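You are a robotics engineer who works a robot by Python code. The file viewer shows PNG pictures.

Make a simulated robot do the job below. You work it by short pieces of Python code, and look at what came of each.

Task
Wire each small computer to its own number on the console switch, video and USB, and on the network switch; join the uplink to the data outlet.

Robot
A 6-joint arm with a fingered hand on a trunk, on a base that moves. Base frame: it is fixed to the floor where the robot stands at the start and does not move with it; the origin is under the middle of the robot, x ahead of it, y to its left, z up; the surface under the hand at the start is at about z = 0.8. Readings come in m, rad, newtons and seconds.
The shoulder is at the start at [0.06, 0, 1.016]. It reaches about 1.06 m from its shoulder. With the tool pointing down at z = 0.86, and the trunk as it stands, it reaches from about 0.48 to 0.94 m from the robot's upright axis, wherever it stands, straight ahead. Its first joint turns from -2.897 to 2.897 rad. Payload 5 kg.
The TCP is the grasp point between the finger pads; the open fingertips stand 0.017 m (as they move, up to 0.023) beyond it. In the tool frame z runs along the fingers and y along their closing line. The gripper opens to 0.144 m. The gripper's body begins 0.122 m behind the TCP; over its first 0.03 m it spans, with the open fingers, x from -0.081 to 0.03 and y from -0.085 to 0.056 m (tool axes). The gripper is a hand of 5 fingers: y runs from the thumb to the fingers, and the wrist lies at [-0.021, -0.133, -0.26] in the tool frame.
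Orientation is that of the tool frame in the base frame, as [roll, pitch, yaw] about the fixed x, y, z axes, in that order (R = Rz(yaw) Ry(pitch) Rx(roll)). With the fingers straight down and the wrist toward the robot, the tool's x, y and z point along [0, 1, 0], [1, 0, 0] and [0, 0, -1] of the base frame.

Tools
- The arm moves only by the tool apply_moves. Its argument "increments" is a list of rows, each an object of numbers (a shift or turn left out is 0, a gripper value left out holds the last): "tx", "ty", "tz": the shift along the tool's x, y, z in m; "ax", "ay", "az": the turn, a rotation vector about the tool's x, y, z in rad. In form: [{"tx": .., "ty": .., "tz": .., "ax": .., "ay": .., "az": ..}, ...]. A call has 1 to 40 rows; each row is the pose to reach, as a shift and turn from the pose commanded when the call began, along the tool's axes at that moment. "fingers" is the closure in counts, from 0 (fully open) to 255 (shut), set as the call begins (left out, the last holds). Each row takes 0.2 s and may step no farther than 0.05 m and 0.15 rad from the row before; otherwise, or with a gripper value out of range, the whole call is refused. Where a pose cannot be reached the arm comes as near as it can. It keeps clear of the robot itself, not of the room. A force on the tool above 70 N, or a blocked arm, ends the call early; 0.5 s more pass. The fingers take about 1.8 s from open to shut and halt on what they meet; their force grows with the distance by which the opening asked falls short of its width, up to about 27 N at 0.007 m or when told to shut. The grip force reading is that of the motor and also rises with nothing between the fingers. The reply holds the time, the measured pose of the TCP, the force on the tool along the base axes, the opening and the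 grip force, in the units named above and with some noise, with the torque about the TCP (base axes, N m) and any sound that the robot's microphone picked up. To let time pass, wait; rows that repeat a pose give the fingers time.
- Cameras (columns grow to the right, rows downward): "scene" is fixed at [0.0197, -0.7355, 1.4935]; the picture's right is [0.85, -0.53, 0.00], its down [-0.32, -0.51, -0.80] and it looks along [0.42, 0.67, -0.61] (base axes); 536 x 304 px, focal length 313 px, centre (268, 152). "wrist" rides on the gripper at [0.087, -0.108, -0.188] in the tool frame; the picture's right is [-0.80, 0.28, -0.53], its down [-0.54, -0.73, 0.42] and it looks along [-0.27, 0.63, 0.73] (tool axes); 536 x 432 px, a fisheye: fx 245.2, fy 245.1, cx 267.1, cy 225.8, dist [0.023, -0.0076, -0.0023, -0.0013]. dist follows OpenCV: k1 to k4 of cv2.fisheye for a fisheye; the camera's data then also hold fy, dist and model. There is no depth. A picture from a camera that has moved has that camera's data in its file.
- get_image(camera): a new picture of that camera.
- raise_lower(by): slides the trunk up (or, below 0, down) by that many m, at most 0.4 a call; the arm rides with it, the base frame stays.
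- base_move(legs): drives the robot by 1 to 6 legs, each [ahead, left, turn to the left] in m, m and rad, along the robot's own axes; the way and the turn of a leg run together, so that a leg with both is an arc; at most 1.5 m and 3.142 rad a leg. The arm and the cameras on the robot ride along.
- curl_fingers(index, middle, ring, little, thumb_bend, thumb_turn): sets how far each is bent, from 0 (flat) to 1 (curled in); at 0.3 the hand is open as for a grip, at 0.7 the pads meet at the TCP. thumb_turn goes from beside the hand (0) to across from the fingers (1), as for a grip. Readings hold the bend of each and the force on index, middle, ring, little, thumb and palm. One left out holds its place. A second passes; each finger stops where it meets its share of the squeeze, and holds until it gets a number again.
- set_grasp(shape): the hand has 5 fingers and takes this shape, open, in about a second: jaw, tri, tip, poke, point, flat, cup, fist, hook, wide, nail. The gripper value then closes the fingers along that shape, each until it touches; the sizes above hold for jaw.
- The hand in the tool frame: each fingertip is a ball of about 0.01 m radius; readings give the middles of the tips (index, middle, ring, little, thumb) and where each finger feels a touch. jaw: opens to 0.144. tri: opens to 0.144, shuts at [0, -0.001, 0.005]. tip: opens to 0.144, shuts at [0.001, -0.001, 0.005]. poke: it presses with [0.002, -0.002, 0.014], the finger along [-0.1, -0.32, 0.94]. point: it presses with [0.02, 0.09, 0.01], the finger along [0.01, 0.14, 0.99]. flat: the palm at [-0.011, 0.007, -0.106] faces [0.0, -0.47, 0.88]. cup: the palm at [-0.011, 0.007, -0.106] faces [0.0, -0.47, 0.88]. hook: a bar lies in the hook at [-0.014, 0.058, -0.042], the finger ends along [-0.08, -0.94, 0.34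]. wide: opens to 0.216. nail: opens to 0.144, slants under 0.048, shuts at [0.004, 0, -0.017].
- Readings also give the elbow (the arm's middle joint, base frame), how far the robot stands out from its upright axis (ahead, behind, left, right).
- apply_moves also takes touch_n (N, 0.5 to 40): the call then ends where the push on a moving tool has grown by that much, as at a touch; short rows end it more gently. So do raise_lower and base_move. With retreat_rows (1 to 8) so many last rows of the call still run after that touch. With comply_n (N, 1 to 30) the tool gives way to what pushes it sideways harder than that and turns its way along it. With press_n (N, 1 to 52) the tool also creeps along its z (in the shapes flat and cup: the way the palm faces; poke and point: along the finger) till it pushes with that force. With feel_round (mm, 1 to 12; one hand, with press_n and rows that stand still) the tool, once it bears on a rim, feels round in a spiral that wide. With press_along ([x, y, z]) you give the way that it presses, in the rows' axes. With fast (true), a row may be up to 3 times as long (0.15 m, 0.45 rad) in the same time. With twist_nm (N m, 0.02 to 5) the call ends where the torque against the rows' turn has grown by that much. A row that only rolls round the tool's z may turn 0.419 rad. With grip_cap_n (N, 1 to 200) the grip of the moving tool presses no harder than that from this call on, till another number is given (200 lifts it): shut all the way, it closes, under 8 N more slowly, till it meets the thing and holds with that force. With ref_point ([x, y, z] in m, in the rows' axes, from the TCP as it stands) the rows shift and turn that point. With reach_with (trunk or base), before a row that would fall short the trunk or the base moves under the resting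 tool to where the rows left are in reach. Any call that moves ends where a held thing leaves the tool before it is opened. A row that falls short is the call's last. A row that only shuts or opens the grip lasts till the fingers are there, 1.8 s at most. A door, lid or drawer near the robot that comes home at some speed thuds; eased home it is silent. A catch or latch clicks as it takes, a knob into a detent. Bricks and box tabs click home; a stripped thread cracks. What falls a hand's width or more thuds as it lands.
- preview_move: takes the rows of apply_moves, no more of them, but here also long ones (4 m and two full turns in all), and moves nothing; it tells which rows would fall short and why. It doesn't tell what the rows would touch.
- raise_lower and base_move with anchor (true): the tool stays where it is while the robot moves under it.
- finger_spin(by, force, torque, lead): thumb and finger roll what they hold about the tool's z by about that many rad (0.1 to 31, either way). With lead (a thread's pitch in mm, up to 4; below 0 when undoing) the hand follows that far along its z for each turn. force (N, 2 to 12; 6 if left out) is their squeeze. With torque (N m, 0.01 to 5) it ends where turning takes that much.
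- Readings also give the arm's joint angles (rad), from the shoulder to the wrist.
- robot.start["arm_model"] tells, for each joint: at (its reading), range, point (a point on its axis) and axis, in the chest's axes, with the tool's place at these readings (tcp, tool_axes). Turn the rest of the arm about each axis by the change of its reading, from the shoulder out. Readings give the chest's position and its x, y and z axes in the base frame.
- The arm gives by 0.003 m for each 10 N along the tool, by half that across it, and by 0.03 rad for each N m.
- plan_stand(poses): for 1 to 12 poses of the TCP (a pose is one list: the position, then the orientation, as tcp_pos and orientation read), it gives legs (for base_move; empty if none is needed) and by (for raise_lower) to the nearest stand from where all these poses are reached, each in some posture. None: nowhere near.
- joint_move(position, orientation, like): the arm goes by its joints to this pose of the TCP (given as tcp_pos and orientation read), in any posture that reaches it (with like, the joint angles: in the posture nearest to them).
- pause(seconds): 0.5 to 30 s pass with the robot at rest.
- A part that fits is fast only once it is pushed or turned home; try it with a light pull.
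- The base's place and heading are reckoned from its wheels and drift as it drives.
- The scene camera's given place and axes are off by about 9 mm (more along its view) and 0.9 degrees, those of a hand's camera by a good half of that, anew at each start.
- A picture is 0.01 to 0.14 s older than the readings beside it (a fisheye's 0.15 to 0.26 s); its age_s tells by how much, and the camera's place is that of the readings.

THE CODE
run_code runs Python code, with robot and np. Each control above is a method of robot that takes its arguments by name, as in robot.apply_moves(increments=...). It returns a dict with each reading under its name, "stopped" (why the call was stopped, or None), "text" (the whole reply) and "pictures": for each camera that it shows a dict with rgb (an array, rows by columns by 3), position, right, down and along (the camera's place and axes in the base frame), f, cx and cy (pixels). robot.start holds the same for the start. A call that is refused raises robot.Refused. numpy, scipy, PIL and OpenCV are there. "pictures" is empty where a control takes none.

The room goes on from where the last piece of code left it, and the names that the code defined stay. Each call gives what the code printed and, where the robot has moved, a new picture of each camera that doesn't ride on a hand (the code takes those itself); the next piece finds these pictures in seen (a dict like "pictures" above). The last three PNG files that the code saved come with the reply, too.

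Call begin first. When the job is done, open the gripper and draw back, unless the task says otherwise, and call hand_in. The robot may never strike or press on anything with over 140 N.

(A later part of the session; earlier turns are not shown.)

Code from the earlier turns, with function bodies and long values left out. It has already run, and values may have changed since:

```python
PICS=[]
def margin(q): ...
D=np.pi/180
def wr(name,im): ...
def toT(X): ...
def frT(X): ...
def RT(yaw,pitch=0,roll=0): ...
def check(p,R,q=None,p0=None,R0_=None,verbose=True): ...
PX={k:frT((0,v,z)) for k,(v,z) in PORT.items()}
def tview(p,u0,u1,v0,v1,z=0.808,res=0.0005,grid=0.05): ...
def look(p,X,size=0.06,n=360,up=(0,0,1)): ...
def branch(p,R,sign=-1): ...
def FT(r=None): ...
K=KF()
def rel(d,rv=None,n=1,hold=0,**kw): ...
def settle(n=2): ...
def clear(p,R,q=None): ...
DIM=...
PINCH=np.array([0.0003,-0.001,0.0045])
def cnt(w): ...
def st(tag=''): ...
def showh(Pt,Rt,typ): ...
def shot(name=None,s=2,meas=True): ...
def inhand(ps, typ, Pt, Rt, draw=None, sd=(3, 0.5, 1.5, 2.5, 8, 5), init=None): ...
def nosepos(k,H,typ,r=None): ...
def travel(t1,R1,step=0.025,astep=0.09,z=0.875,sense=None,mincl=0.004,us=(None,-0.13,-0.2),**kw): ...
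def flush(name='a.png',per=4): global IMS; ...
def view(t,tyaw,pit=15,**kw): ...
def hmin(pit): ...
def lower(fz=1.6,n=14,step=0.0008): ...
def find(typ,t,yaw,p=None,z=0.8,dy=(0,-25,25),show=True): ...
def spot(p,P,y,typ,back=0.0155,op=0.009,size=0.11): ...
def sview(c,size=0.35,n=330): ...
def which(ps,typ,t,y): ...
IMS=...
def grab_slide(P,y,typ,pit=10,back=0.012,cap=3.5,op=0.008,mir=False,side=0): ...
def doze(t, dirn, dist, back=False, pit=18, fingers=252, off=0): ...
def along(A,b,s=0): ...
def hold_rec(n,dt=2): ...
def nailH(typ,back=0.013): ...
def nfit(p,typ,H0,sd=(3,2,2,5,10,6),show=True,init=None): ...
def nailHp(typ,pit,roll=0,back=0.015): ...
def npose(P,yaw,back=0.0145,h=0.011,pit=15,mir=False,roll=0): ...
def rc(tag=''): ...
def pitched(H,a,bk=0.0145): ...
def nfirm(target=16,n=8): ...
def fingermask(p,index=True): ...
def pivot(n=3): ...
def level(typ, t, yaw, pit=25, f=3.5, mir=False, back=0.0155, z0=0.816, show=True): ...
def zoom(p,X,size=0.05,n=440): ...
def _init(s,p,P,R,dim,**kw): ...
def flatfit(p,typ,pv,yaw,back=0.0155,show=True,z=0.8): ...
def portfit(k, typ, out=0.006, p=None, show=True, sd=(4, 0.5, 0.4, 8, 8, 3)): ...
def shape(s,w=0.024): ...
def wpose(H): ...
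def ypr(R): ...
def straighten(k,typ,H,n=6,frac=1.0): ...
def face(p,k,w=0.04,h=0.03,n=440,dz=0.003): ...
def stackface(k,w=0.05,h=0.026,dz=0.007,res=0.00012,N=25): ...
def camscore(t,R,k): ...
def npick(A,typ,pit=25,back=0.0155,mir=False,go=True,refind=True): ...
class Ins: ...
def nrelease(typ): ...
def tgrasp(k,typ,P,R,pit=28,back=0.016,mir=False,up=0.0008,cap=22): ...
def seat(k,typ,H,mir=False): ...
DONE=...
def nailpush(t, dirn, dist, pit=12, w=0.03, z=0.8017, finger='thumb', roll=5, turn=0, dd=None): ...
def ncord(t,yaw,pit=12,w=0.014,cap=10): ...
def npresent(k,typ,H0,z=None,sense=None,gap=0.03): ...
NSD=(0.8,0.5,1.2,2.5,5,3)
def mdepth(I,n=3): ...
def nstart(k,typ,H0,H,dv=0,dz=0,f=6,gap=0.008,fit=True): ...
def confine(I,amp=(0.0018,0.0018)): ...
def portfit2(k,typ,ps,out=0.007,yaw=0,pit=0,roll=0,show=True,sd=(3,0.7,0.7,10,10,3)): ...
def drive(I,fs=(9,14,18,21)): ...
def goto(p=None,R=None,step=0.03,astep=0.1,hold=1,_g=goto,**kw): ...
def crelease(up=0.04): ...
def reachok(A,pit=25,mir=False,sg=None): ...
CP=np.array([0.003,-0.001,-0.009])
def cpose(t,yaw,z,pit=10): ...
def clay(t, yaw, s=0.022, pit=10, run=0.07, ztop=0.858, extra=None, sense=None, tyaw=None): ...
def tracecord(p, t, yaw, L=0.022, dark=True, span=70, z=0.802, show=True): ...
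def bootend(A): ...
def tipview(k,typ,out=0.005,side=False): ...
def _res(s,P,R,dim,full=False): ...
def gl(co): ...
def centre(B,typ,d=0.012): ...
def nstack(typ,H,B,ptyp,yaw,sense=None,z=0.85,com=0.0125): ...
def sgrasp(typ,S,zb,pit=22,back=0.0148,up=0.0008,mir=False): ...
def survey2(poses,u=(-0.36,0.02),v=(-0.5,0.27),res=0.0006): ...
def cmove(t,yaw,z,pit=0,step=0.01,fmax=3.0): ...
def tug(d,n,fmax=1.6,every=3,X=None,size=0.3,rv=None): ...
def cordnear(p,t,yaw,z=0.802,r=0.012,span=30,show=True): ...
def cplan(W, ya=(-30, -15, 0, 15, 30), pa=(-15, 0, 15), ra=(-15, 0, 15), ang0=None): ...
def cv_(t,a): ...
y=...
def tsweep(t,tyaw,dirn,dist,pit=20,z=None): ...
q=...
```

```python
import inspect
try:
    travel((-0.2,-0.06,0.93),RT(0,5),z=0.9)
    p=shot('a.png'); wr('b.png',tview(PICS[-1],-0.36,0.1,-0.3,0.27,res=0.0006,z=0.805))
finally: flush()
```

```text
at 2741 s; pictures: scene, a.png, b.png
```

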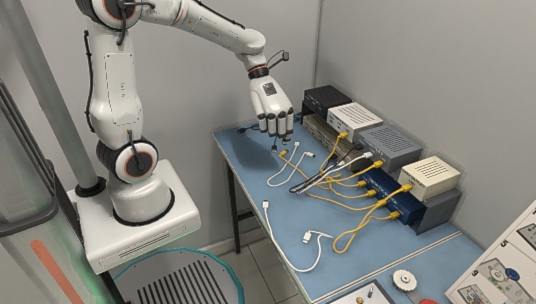

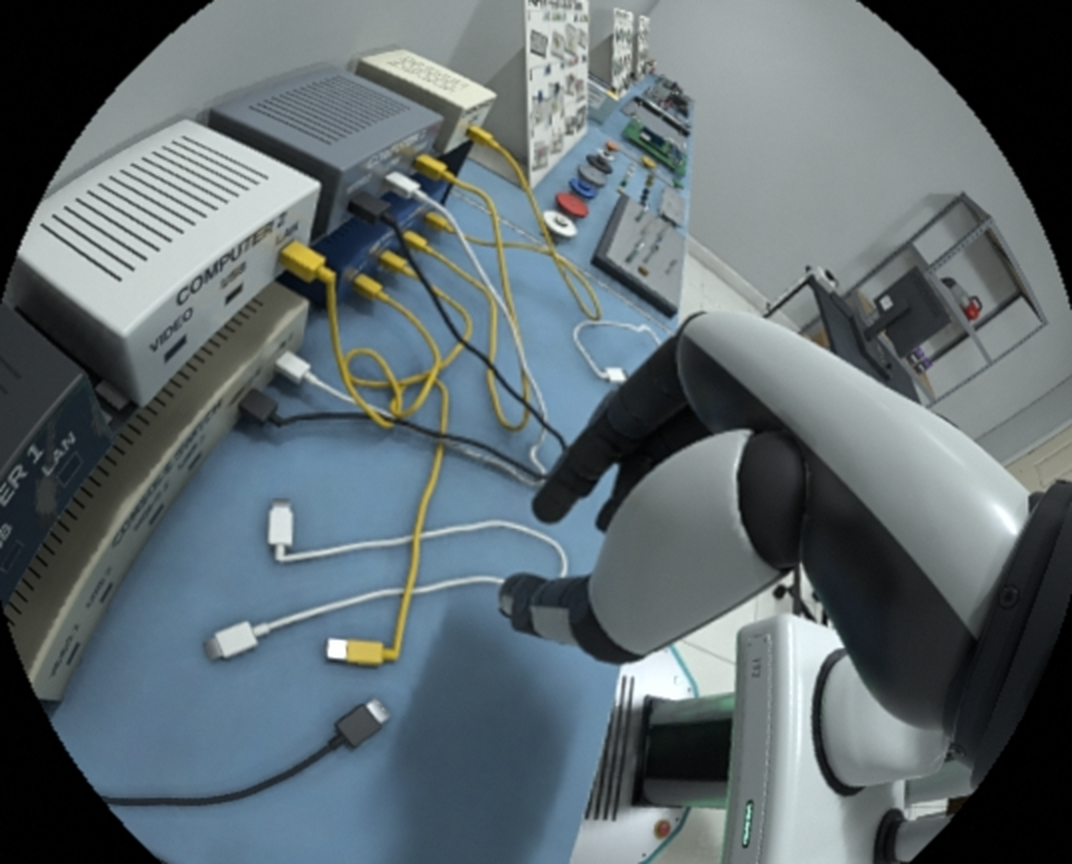

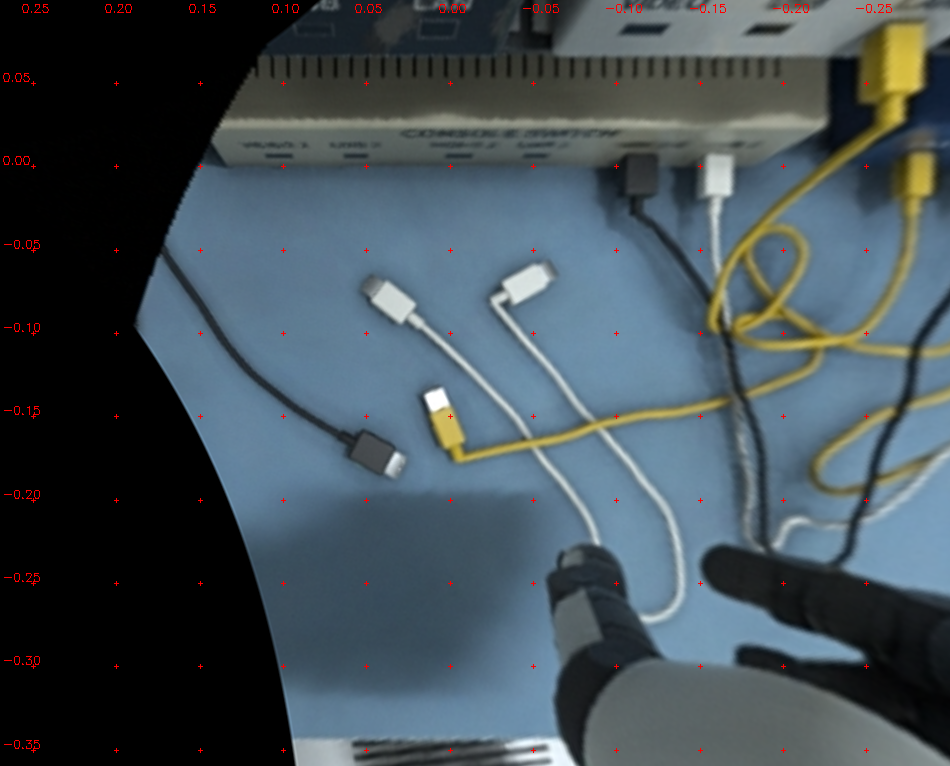

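```python
try:
    A=find('U',(-0.066,-0.058),-62,p); A2=find('U',(-0.073,0.043),52,p); B=find('L',(-0.147,0.005),20,p)
    for pit in (15,20,25): reachok(A,pit); reachok(A2,pit)
finally: flush()
```

```text
find U [-0.0656 -0.0542  0.804 ] yaw -60.7 [0.24]
find U [-0.0747  0.043   0.804 ] yaw 52.1 [0.1]
find L [-0.1451  0.006   0.8056] yaw 21.5 [0.25]
reach 15 (array([-0.15,  0.88,  0.  ,  1.21, -1.03,  2.02,  2.4 ]), np.float64(0.61), {'table': -0.0, 'dev': -0.018, 'wall': 0.091, 'back': 0.064})
reach 15 (array([-0.17,  0.3 ,  0.  ,  2.18, -1.52,  0.45,  2.21]), np.float64(0.38), {'table': -0.0, 'dev': 0.034, 'wall': 0.108, 'back': 0.167})
reach 20 (array([-0.17,  0.88,  0.  ,  1.24, -1.07,  2.  ,  2.49]), np.float64(0.51), {'table': 0.0, 'dev': -0.024, 'wall': 0.075, 'back': 0.072})
reach 20 (array([-0.14,  0.29,  0.  ,  2.23, -1.78,  0.38,  2.54]), np.float64(0.33), {'table': 0.0, 'dev': 0.036, 'wall': 0.121, 'back': 0.169})
reach 25 (array([-0.2 ,  0.88,  0.  ,  1.26, -1.11,  1.99,  2.57]), np.float64(0.43), {'table': 0.001, 'dev': -0.027, 'wall': 0.06, 'back': 0.081})
reach 25 (array([-0.12,  0.29,  0.  ,  2.28, -2.15,  0.35,  2.94]), np.float64(0.06), {'table': 0.001, 'dev': 0.038, 'wall': 0.134, 'back': 0.171})
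at 2741 s; pictures: a.png
```

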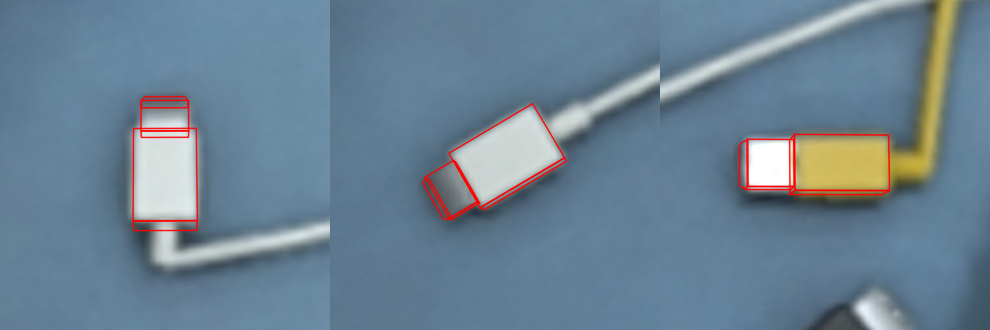

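```python
try:
    q,y=cordnear(p,(-0.101,-0.043),40)
    g,Rp=npose(frT((q[0],q[1],0.8)),y,back=-0.003,pit=10); qq=branch(g,Rp,1); print(np.round(qq,2),margin(qq),clear(g+[0,0,0.02],Rp,qq))
    ncord(q,y,pit=10)
    d=np.array([np.cos(208*D),np.sin(208*D),0])*0.008
    tug(d,5,X=frT((-0.10,-0.04,0.805)),size=0.16,every=2)
    IMS.append(look(shot(),frT((-0.10,-0.04,0.805)),0.16,330))
finally: flush()
```

```text
cord at [-0.1005 -0.0436] heading 42 score 170
[-0.1   0.28  0.    2.19 -1.38  0.59  2.04] 0.37492675655501584 {'table': np.float64(-0.0), 'dev': np.float64(0.053), 'wall': np.float64(0.161), 'back': np.float64(0.186)}
ball h 11.0
cord w 0.0 ff 1.7 2.5 F [-0.5 -0.2  4.4] [[-2.2, -0.9, 9.0], [-4.8, 7.6, 11.0]] [[5.3, 7.2, -15.0], [2.9, -10.2, -17.7]]
cord up w 0.0 ff 0.0 0.1 F [ 0.7 -0.3 -0.7] None [[5.3, 7.2, -15.0], [2.7, -11.0, -18.2]]
[-0.106 -0.045  0.804] [-0.2 -0.5 -0.3]
[-0.113 -0.049  0.804] [ 0.1  0.2 -0.8]
[-0.12  -0.052  0.805] [ 0.1 -0.3 -0.3]
[-0.127 -0.056  0.805] [-0.1 -0.2 -0.2]
[-0.134 -0.059  0.805] [ 0.3  0.2 -0.2]
at 2769 s; pictures: scene, a.png
```

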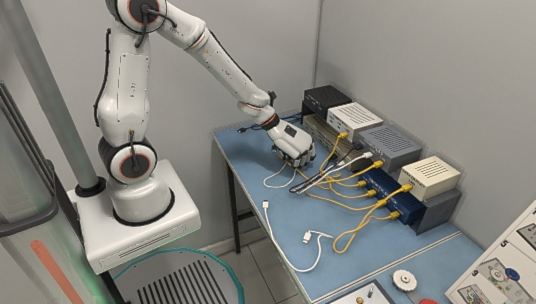

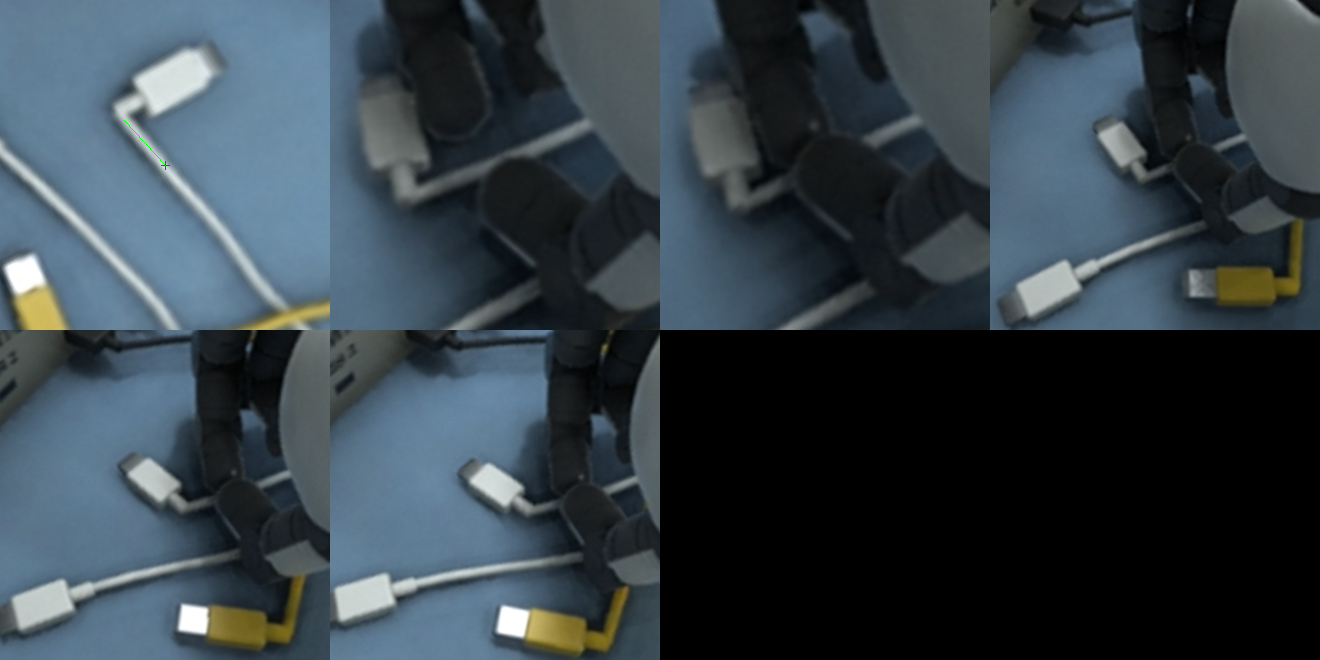

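```python
try:
    crelease(0.045); settle(1); p=shot()
    wr('b.png',tview(PICS[-1],-0.26,0.02,-0.18,0.12,res=0.0004,z=0.805))
    A=find('U',(-0.088,-0.05),-10,p); B=find('L',(-0.147,0.005),20,p); A2=find('U',(-0.075,0.043),50,p)
    for pit in (15,20,25): reachok(A,pit)
finally: flush()
```

```text
find U [-0.0868 -0.0449  0.804 ] yaw -7.8 [0.16]
find L [-0.1457  0.0067  0.8056] yaw 22.4 [0.12]
find U [-0.0755  0.043   0.804 ] yaw 53.0 [0.14]
reach 15 (array([-0.24,  0.49,  0.  ,  1.89, -1.15,  1.25,  2.32]), np.float64(0.67), {'table': -0.0, 'dev': 0.041, 'wall': 0.097, 'back': 0.154})
reach 20 (array([-0.26,  0.47,  0.  ,  1.96, -1.21,  1.19,  2.48]), np.float64(0.53), {'table': 0.0, 'dev': 0.055, 'wall': 0.097, 'back': 0.17})
reach 25 (array([-0.27,  0.45,  0.  ,  2.01, -1.29,  1.15,  2.64]), np.float64(0.37), {'table': 0.001, 'dev': 0.069, 'wall': 0.097, 'back': 0.187})
at 2774 s; pictures: scene, b.png, a.png
```

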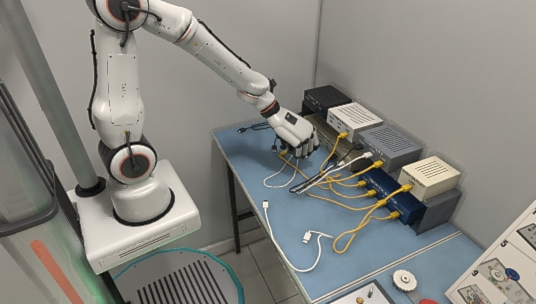

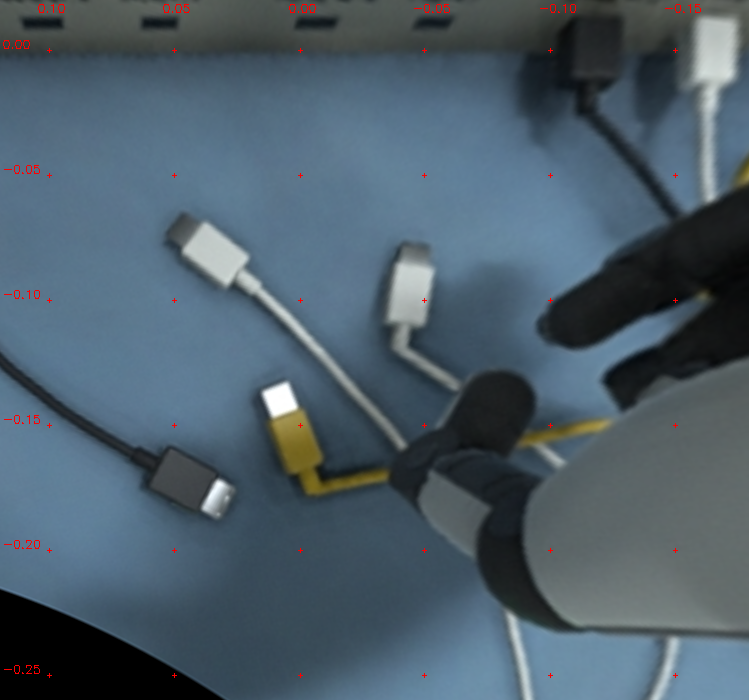

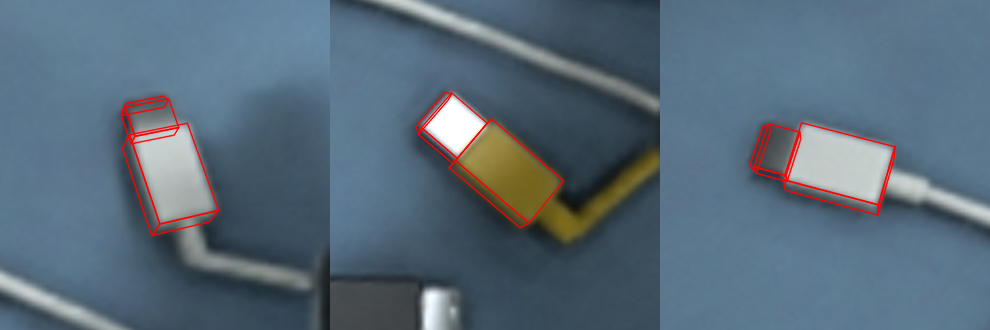

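```python
try:
    H0=npick(A,'U',pit=20); rel((0,0,0.014),n=3,hold=1); rc('up')
    Pw=nstack('U',H0,B,'L',15)
    shape('tip',DIM['U'][1]+0.01); S=find('U',toT(Pw)[:2],15,shot(),z=0.8112)
finally: flush()
```

```text
find U [-0.0866 -0.0455  0.804 ] yaw -9.7 [0.14]
ball h 11.7
down w 0.0266 ff 0.0 3.2 F [0.1 0.8 2.2] None [[2.9, 23.6, -15.3], [3.0, -25.3, -18.8]]
shut w 0.0086 ff 13.3 13.9 F [0.2 0.4 2.5] [[-3.2, -7.1, 5.3], [-2.7, 8.1, 7.6]] [[4.2, 13.1, -15.0], [3.0, -17.9, -18.0]]
  nose [24.5 -3.1 -0.7] roll -0.0 yaw 2.5 pitch 20.0 contacts in plug [[-16.7, -7.7, 0.7], [-17.3, 7.5, 1.6]]
up w 0.0072 ff 9.0 9.0 F [ 0.3 -0.3  0.1] [[-2.7, -6.5, 5.3], [-1.6, 7.9, 6.0]] [[4.1, 12.7, -15.6], [2.8, -18.1, -16.6]]
  nose [25.5 -3.2 -0.6] roll 0.1 yaw 1.8 pitch 18.9 contacts in plug [[-16.8, -8.6, 0.7], [-17.5, 7.8, 0.2]]
stack z -0.0 [-0.2  0.   1.9]
find U [-0.1409  0.0051  0.8152] yaw 8.5 [0.31]
at 2812 s; pictures: scene, a.png
```

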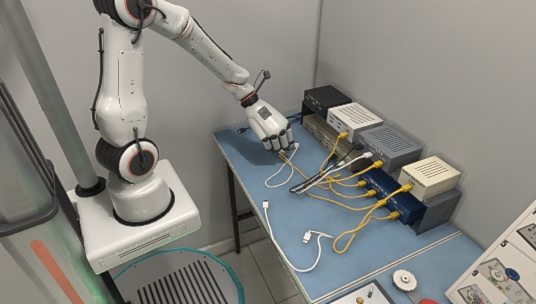

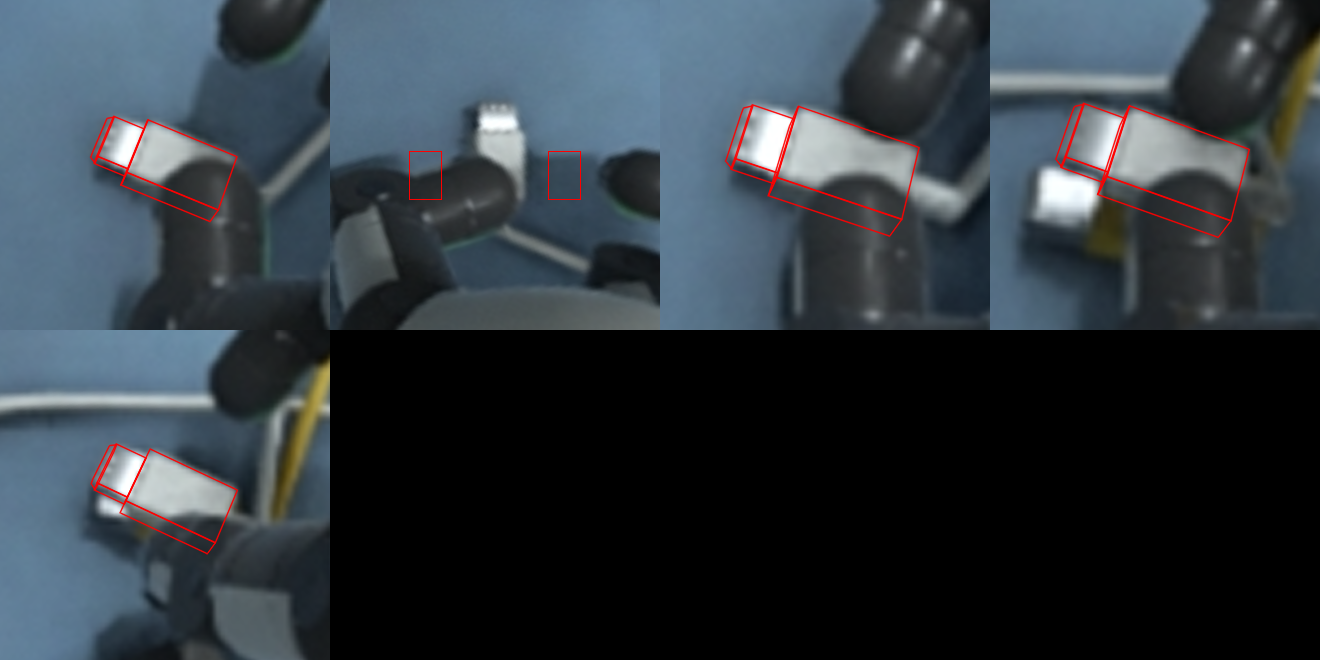

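```python
try:
    H0,H=sgrasp('U',S,0.8112,pit=20,up=0.0014)
    H=npresent('KU2','U',H0,z=0.85)
finally: flush()
```

```text
see U [-0.1418  0.0057  0.8152] yaw 9.3 [0.26]
tgrasp w 0.0109 ff 7.6 7.8 F [-0.1  0.2  0.4] [[-1.4, -7.7, 0.0], [0.9, 8.5, 0.4]] [[1.9, 14.6, 5.9], [-0.1, -17.6, 3.7]]
  nose [22.3 -1.  14. ] roll -0.0 yaw 0.0 pitch 20.0 contacts in plug [[-14.2, -7.9, 0.1], [-14.5, 8.1, 1.9]]
firm w 0.0097 ff 19.2 19.2 F [ 0.2  0.  -0.1] [[0.1, -7.3, -1.1], [-0.4, 7.0, -0.1]] [[0.6, 13.9, 6.3], [1.3, -16.4, 4.0]]
  nose [23.2 -0.9 14.2] roll 0.7 yaw 0.0 pitch 20.3 contacts in plug [[-14.4, -7.4, -0.2], [-15.0, 8.2, 1.4]]
at KU2 w 0.0097 ff 19.2 19.2 F [-0.7  0.  -0.3] [[0.6, -6.9, 0.4], [-0.7, 8.1, -0.4]] [[0.6, 13.9, 6.3], [1.3, -16.4, 4.0]]
  nose [22.9 -0.9 14.6] roll 0.5 yaw 0.8 pitch 21.9 contacts in plug [[-14.3, -7.9, -0.5], [-15.1, 8.1, 1.2]]
at 2828 s; pictures: scene, a.png
```

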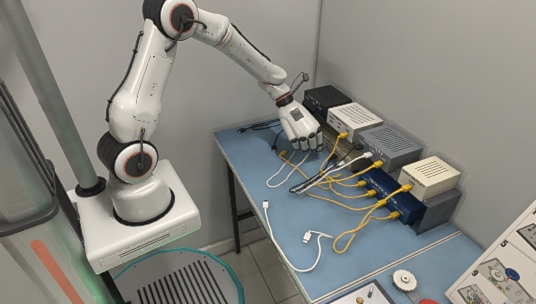

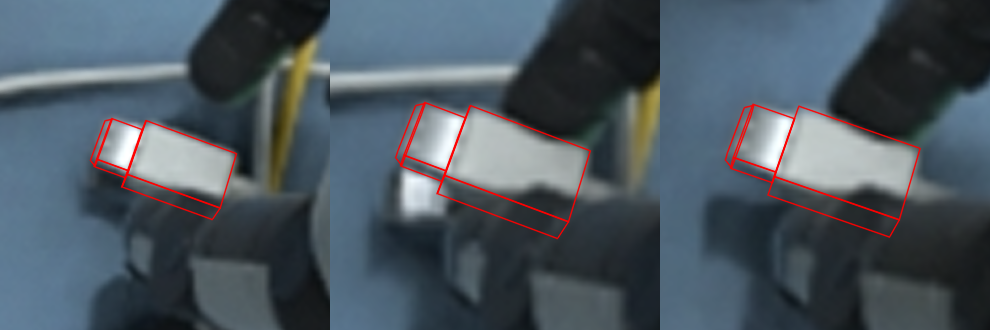

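```python
try:
    I=nstart('KU2','U',H0,H,gap=0.005); print('depth',I.depth())
    if I.depth()>2.0 and drive(I): seat('KU2','U',I.H); DONE.append('KU2')
finally: flush()
```

```text
nose [23.4 -1.7 13.4] roll 0.6 yaw 2.3 pitch 19.3 contacts in plug [[-15.4, -7.6, -0.6], [-14.0, 8.2, 1.6]]
  nose [22.8 -0.9 14.6] roll 0.1 yaw 0.8 pitch 21.7 contacts in plug [[-14.5, -7.3, 0.6], [-14.6, 7.9, 2.1]]
 x [-0.5  0.   0. ] a [0. 0. 0.] F [-0.6 -0.1 -0.6] d -0.8 ff 19.1 18.9
 x [ 0.7  0.  -0.2] a [0. 0. 0.] F [-0.9  0.2 -0.8] d 0.3 ff 19.2 19.2
 x [ 1.9  0.  -0.4] a [0. 0. 0.] F [-3.7 -0.3 -0.2] d 0.2 ff 19.6 18.9
 x [ 2.9  0.  -0.4] a [0. 0. 0.] F [-4.7 -1.3  0.1] d 0.8 ff 19.7 18.9
 x [ 3.5 -0.4 -0.4] a [0. 0. 0.] F [-4.9 -0.9  0.2] d 1.3 ff 19.5 19.1
 x [ 4.  -0.7 -0.4] a [0. 0. 0.] F [-4.8 -0.5  0.5] d 1.8 ff 19.3 19.1
 x [ 4.5 -0.7 -0.4] a [0. 0. 0.] F [-5.7 -1.9 -0.5] d 2.0 ff 21.0 19.3
nose [ 4.6 -1.4 -1.1]
 w 0.0098 ff 21.0 19.2 F [-6.4 -2.1 -0.4] [[-1.8, -6.2, 0.2], [1.0, 7.9, 0.1]] [[3.4, 13.4, 5.5], [0.2, -16.0, 3.6]]
depth 1.9598340496751572
at 2839 s; pictures: scene, a.png
```

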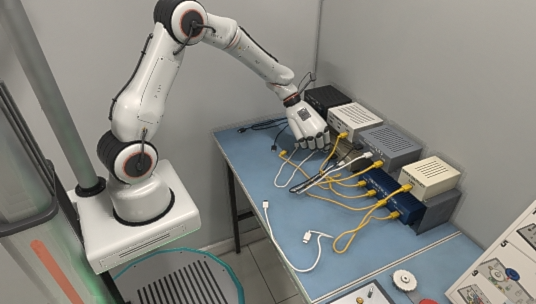

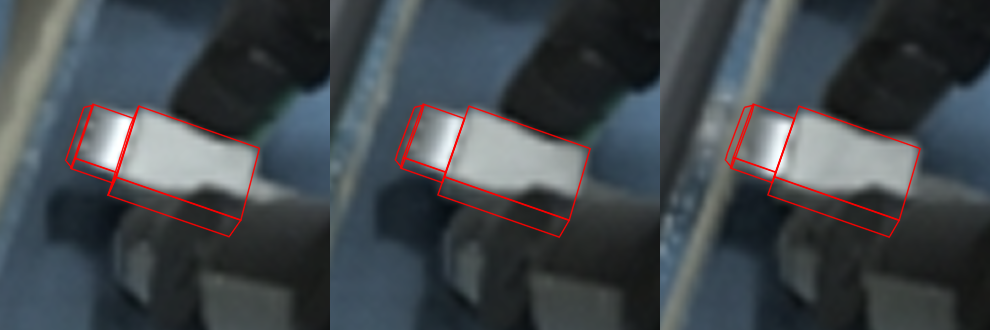

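```python
try:
    shot(); Hc=inhand([PICS[-1]],'U',*I.H,IMS,sd=(2,1,1.2,2,8,8)); showh(*Hc,'U'); print(np.round(nosepos('KU2',Hc,'U'),1))
    I.x[0]=-0.004; I.go(hold=2); I.say(); rc()
    shot(); H=inhand([PICS[-1]],'U',*H0,IMS,sd=NSD); showh(*H,'U')
finally: flush()
```

```text
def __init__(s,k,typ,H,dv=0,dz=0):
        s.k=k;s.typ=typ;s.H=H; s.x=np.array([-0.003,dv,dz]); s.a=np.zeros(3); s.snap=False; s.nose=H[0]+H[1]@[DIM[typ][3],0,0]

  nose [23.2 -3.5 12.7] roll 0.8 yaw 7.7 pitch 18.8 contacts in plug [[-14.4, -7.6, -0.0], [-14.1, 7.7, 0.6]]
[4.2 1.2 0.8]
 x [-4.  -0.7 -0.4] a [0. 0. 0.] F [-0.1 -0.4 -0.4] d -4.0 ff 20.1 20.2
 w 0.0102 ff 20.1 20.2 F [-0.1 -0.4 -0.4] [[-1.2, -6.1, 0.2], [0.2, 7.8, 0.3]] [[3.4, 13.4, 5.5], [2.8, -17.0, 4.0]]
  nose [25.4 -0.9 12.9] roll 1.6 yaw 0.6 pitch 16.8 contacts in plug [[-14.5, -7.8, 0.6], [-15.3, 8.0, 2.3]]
at 2841 s; pictures: scene, a.png
```

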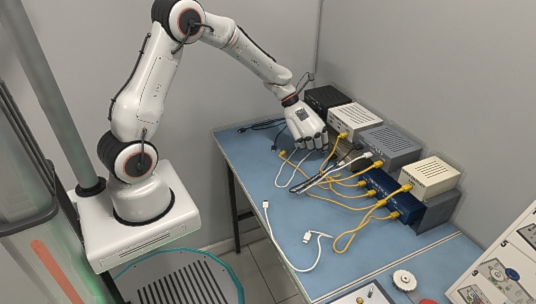

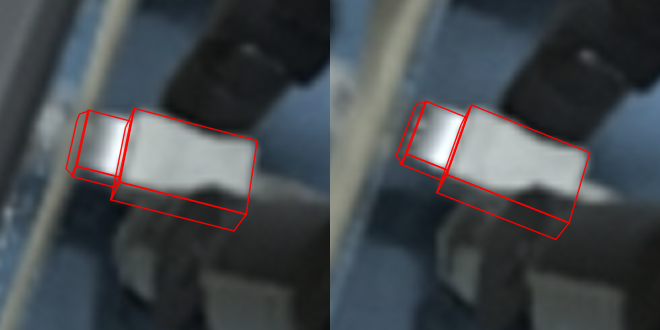

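```python
try:
    I=nstart('KU2','U',H0,H,gap=0.004); print('depth',I.depth())
    shot(); Hc=inhand([PICS[-1]],'U',*I.H,IMS,sd=(2,1,1.2,2,8,8)); showh(*Hc,'U'); print(np.round(nosepos('KU2',Hc,'U'),1))
    IMS.append(look(PICS[-1],PX['KU2'],0.05,330))
finally: flush()
```

```text
nose [23.8 -0.7 13.4] roll 1.0 yaw -0.2 pitch 19.1 contacts in plug [[-12.5, -8.0, 0.3], [-13.3, 8.1, 2.0]]
  nose [24.8 -0.9 13.4] roll 1.8 yaw 0.1 pitch 19.0 contacts in plug [[-14.0, -7.7, 0.1], [-15.0, 8.6, 1.4]]
 x [-0.5  0.   0. ] a [0. 0. 0.] F [-0.1  0.3 -0.2] d -0.6 ff 20.2 20.1
 x [0.7 0.  0. ] a [0. 0. 0.] F [-0.3 -0.5 -0.3] d 0.6 ff 20.4 20.1
 x [1.9 0.  0. ] a [0. 0. 0.] F [-2.  -0.3 -0.2] d 1.0 ff 20.4 20.3
 x [3.1 0.  0. ] a [0. 0. 0.] F [-2.8 -0.5 -0.2] d 1.8 ff 20.5 20.5
 x [4.3 0.  0. ] a [0. 0. 0.] F [-4.1 -0.7 -0.2] d 2.4 ff 20.6 20.5
 x [ 5.1 -0.2  0. ] a [0. 0. 0.] F [-4.2 -0.8 -0.3] d 3.2 ff 20.8 20.4
 x [ 5.9 -0.5  0. ] a [0. 0. 0.] F [-4.8 -0.6  0.4] d 3.7 ff 20.8 20.4
 x [ 6.4 -0.5  0. ] a [0. 0. 0.] F [-7.1 -1.4  0.9] d 3.3 ff 21.2 20.2
nose [ 5.2 -1.5 -1.1]
 w 0.0101 ff 21.2 20.2 F [-6.6 -1.5  0.2] [[-1.1, -6.7, 0.3], [0.7, 8.1, 0.2]] [[3.4, 13.4, 5.5], [0.2, -17.2, 4.0]]
depth 3.2596753006467654
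  nose [23.7 -1.8 13.2] roll 2.2 yaw 2.6 pitch 20.9 contacts in plug [[-13.8, -8.5, -0.1], [-14.2, 8.5, -0.3]]
[ 4.  -0.5 -1.2]
at 2853 s; pictures: scene, a.png
```

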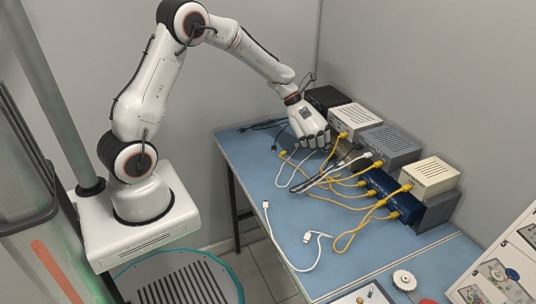

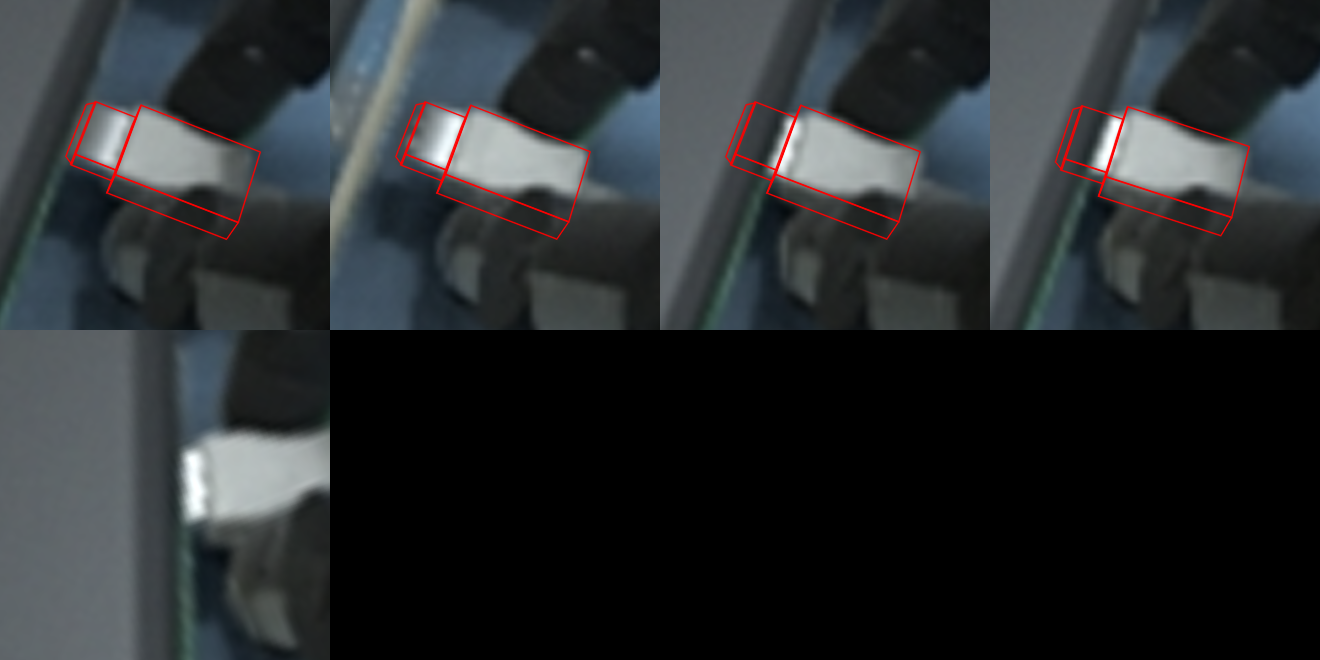

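```python
try:
    if drive(I): seat('KU2','U',I.H); DONE.append('KU2')
finally: flush()
```

```text
drive [ 4.7 -1.  -0.2] x [ 9.2 -0.9  0.3] a [0. 0. 0.] F [-9.3  0.3  0.3] d 5.0 ff 20.4 21.0
HEARD ['heard: snap']
drive [10.5  0.5  0.1] x [14.7 -0.4  0.8] a [0. 0. 0.] F [-9.8  0.2  0.2] d 10.4 ff 20.0 20.5
home [10.9 -0.5 -0.6] [-13.2   1.1   1. ] []
pull [ 8.3 -0.7 -0.6] [ 4.  -1.1 -0.2]
portfit KU2 gap 0.1 [ 0.3 -0.1] ypr [1.1 0.1 0.4] [np.float64(0.268)]
at 2872 s; pictures: scene, a.png
```

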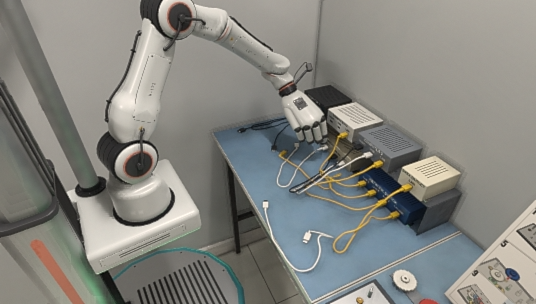

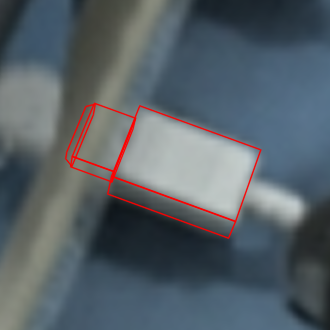

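```python
try:
    travel((-0.16,-0.03,0.89),RT(0,10),z=0.88); settle(1); p=shot()
    wr('b.png',tview(PICS[-1],-0.33,0.02,-0.2,0.15,res=0.00045,z=0.805))
    A=find('U',(-0.075,0.043),52,p); B=find('L',(-0.147,0.005),20,p)
    for pit in (15,20): reachok(A,pit)
finally: flush()
```

```text
find U [-0.0815  0.0379  0.804 ] yaw 63.4 [0.15]
find L [-0.1455  0.0069  0.8056] yaw 21.5 [0.19]
reach 15 (array([-0.09,  0.28,  0.  ,  2.22, -1.73,  0.25,  2.3 ]), np.float64(0.34), {'table': -0.0, 'dev': 0.031, 'wall': 0.129, 'back': 0.164})
reach 20 (array([-0.05,  0.28,  0.  ,  2.26, -2.26,  0.21,  2.88]), np.float64(0.13), {'table': 0.0, 'dev': 0.033, 'wall': 0.143, 'back': 0.166})
at 2875 s; pictures: scene, b.png, a.png
```

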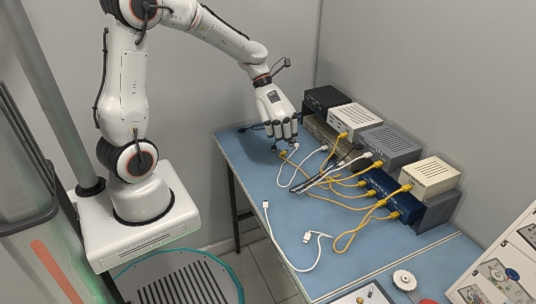

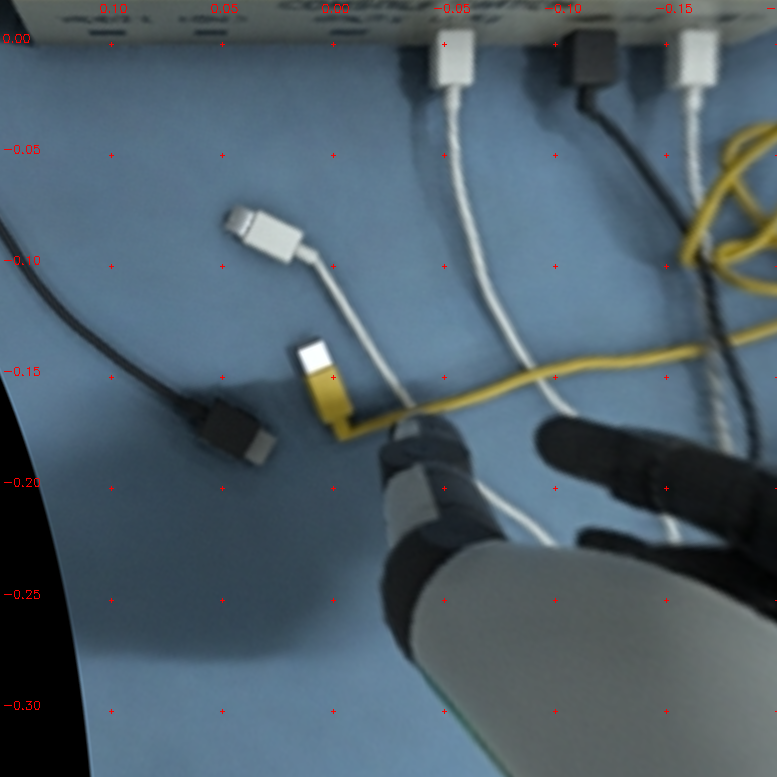

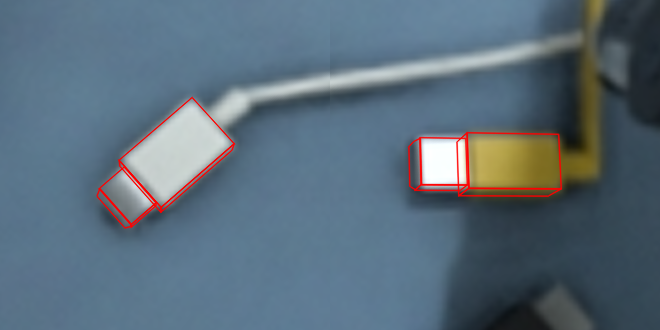

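```python
try:
    H0=npick(A,'U',pit=15); rel((0,0,0.014),n=3,hold=1); rc('up')
    Pw=nstack('U',H0,B,'L',25)
    shape('tip',DIM['U'][1]+0.01); S=find('U',toT(Pw)[:2],25,shot(),z=0.8112)
finally: flush()
```

```text
find U [-0.081   0.0375  0.804 ] yaw 62.5 [0.02]
ball h 11.5
down w 0.0283 ff 0.5 6.3 F [-1.1  0.3  3.5] [[-5.8, -6.4, 8.2], [-4.6, 8.3, 10.6]] [[2.7, 23.3, -15.4], [2.7, -24.1, -17.4]]
shut w 0.0092 ff 17.0 19.6 F [-1.1 -0.3  4.5] [[-4.9, -7.2, 5.7], [-4.5, 7.5, 7.9]] [[6.0, 14.1, -15.9], [4.8, -16.7, -18.0]]
  nose [25.7 -2.  -3.2] roll 0.1 yaw 0.5 pitch 15.2 contacts in plug [[-15.5, -8.0, 3.1], [-16.4, 8.5, 2.3]]
up w 0.0087 ff 7.2 6.8 F [-0.   0.2  0.7] [[-1.4, -7.8, 2.5], [-2.0, 8.8, 6.4]] [[4.6, 13.8, -15.6], [4.5, -18.7, -18.7]]
  nose [25.8 -2.6 -2. ] roll -1.0 yaw 1.3 pitch 14.7 contacts in plug [[-18.7, -8.7, -1.3], [-17.3, 8.0, 0.3]]
stack z -0.5 [0.1 0.4 3.2]
find U [-0.1465  0.011   0.8152] yaw 13.4 [0.4]
at 2922 s; pictures: scene, a.png
```

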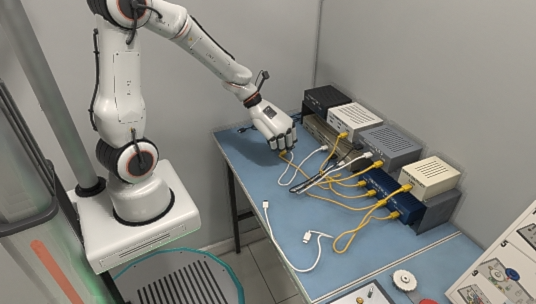

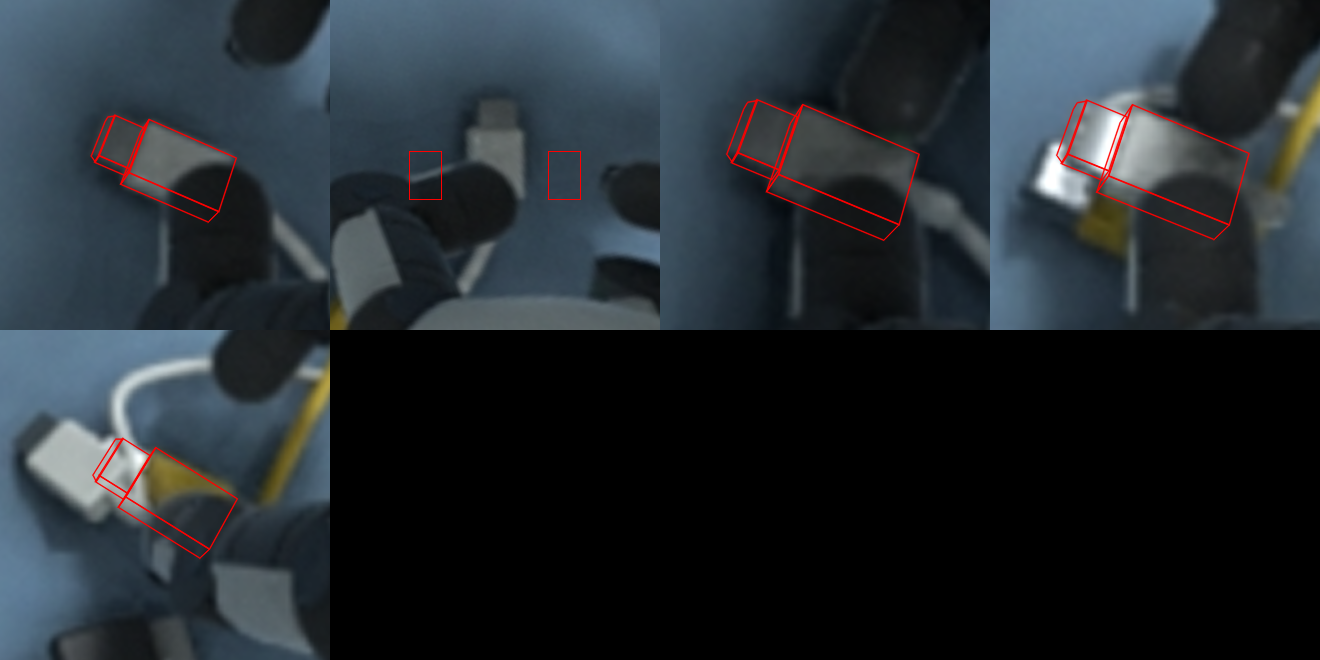

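```python
try:
    p=view((-0.125,0.02),15,pit=15)
    wr('b.png',tview(PICS[-1],-0.22,-0.04,-0.09,0.1,res=0.00025,z=0.805))
    IMS.append(look(p,frT((-0.125,0.02,0.805)),0.1,330))
finally: flush()
```

```text
at 2925 s; pictures: scene, b.png, a.png
```

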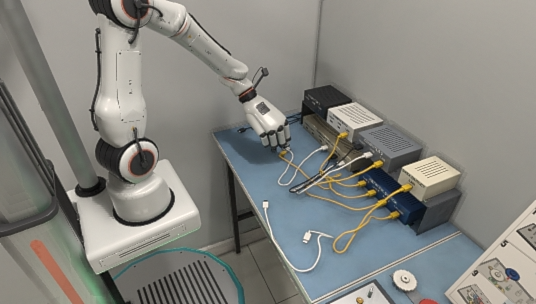

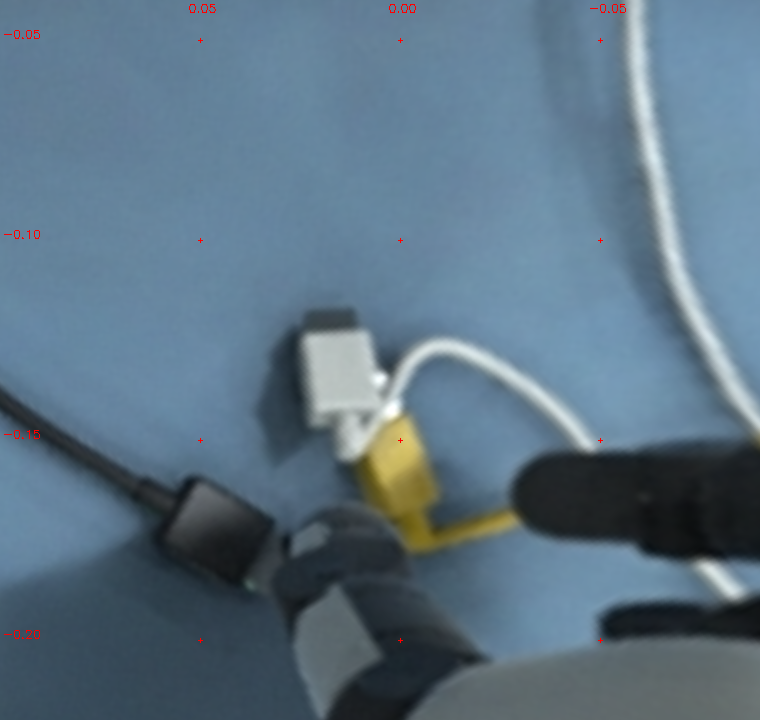

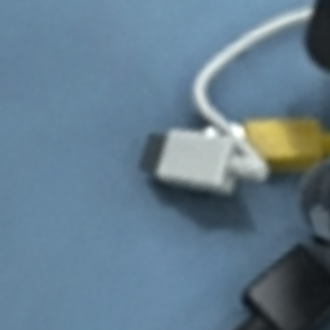

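```python
def clay2(t,yaw,s=0.022,pit=10,run=0.07,sense=None,tyaw=None,rel_=True):
    d=np.array([np.cos(yaw*D),np.sin(yaw*D)]); e=np.array(t)-d*(0.034+s); ty=yaw if tyaw is None else tyaw; k=(s+0.043)/0.065; zf=lambda z:0.805+(z-0.805)*k
    g,R=cpose(e+d*run,ty,zf(0.858),pit); travel(toT(g),R,z=toT(g)[2],step=0.015,astep=0.07,sense=sense,mincl=0.003); rel((0,0,0),hold=3)
    IMS.append(look(shot(),K.p+K.R@CP-[0,0,0.04],0.16,330))
    for a,z in ((0.93,0.846),(0.82,0.836),(0.68,0.826),(0.52,0.817),(0.36,0.81),(0.18,0.806),(0,0.805)):
        g,R=cpose(e+d*run*a,ty,zf(z),pit); goto(g,R,step=0.006,hold=0)
    rel((0,0,0),hold=2); IMS.append(look(shot(),frT((t[0],t[1],0.805)),0.12,330))
    if rel_: crelease()
try:
    q,y=cordnear(p,(-0.139,-0.033),50,z=0.803)
    ncord(q,y,pit=10)
    rel((0.01,0.005,0.03),n=4,hold=1); IMS.append(look(shot(),frT((-0.135,0.0,0.815)),0.14,330)); print(np.round(FT(),1))
finally: flush()
```

```text
cord at [-0.1373 -0.0344] heading 52 score 145
ball h 14.5
cord w 0.0 ff 0.0 0.0 F [-0.  -0.2  0. ] None [[6.0, 6.1, -15.0], [3.9, -10.9, -18.0]]
cord up w 0.0 ff 0.0 0.0 F [ 0.6 -0.2  0.2] None [[6.0, 6.1, -15.0], [3.9, -10.9, -18.0]]
[-0.  -0.2  0.4]
at 2947 s; pictures: scene, a.png
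```

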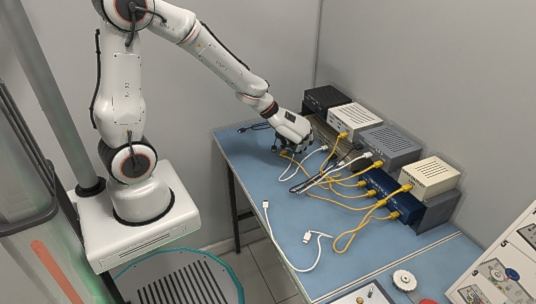

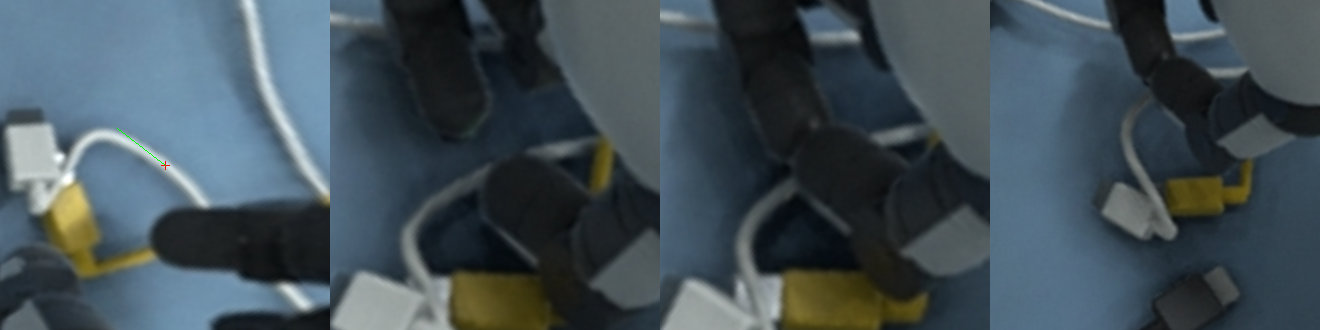

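```python
try:
    rel((0.008,0.008,0.025),n=4,hold=1); IMS.append(look(shot(),frT((-0.125,0.0,0.825)),0.16,330))
    rel((0.012,0.008,0.025),n=4,hold=2); IMS.append(look(shot(),frT((-0.115,0.0,0.835)),0.2,330)); print(np.round(toT(K.p+K.R@CP),3),np.round(FT(),1))
    sview((-0.12,-0.01,0.84),0.25)
finally: flush()
```

```text
[-0.106 -0.01   0.888] [-0.   0.3 -0.1]
at 2951 s; pictures: scene, a.png
```

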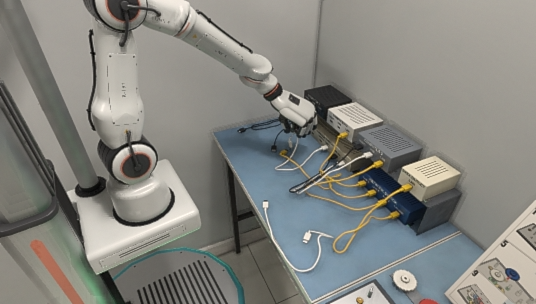

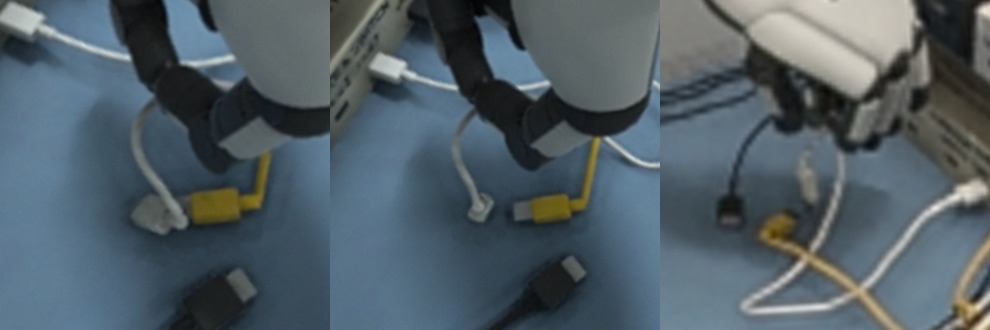

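```python
try:
    clay2((-0.045,0.055),45,s=0.05,run=0.065)
    settle(1); p=shot(); wr('b.png',tview(PICS[-1],-0.3,0.02,-0.18,0.14,res=0.0004,z=0.805))
finally: flush()
```

```text
at 2967 s; pictures: scene, b.png, a.png
```

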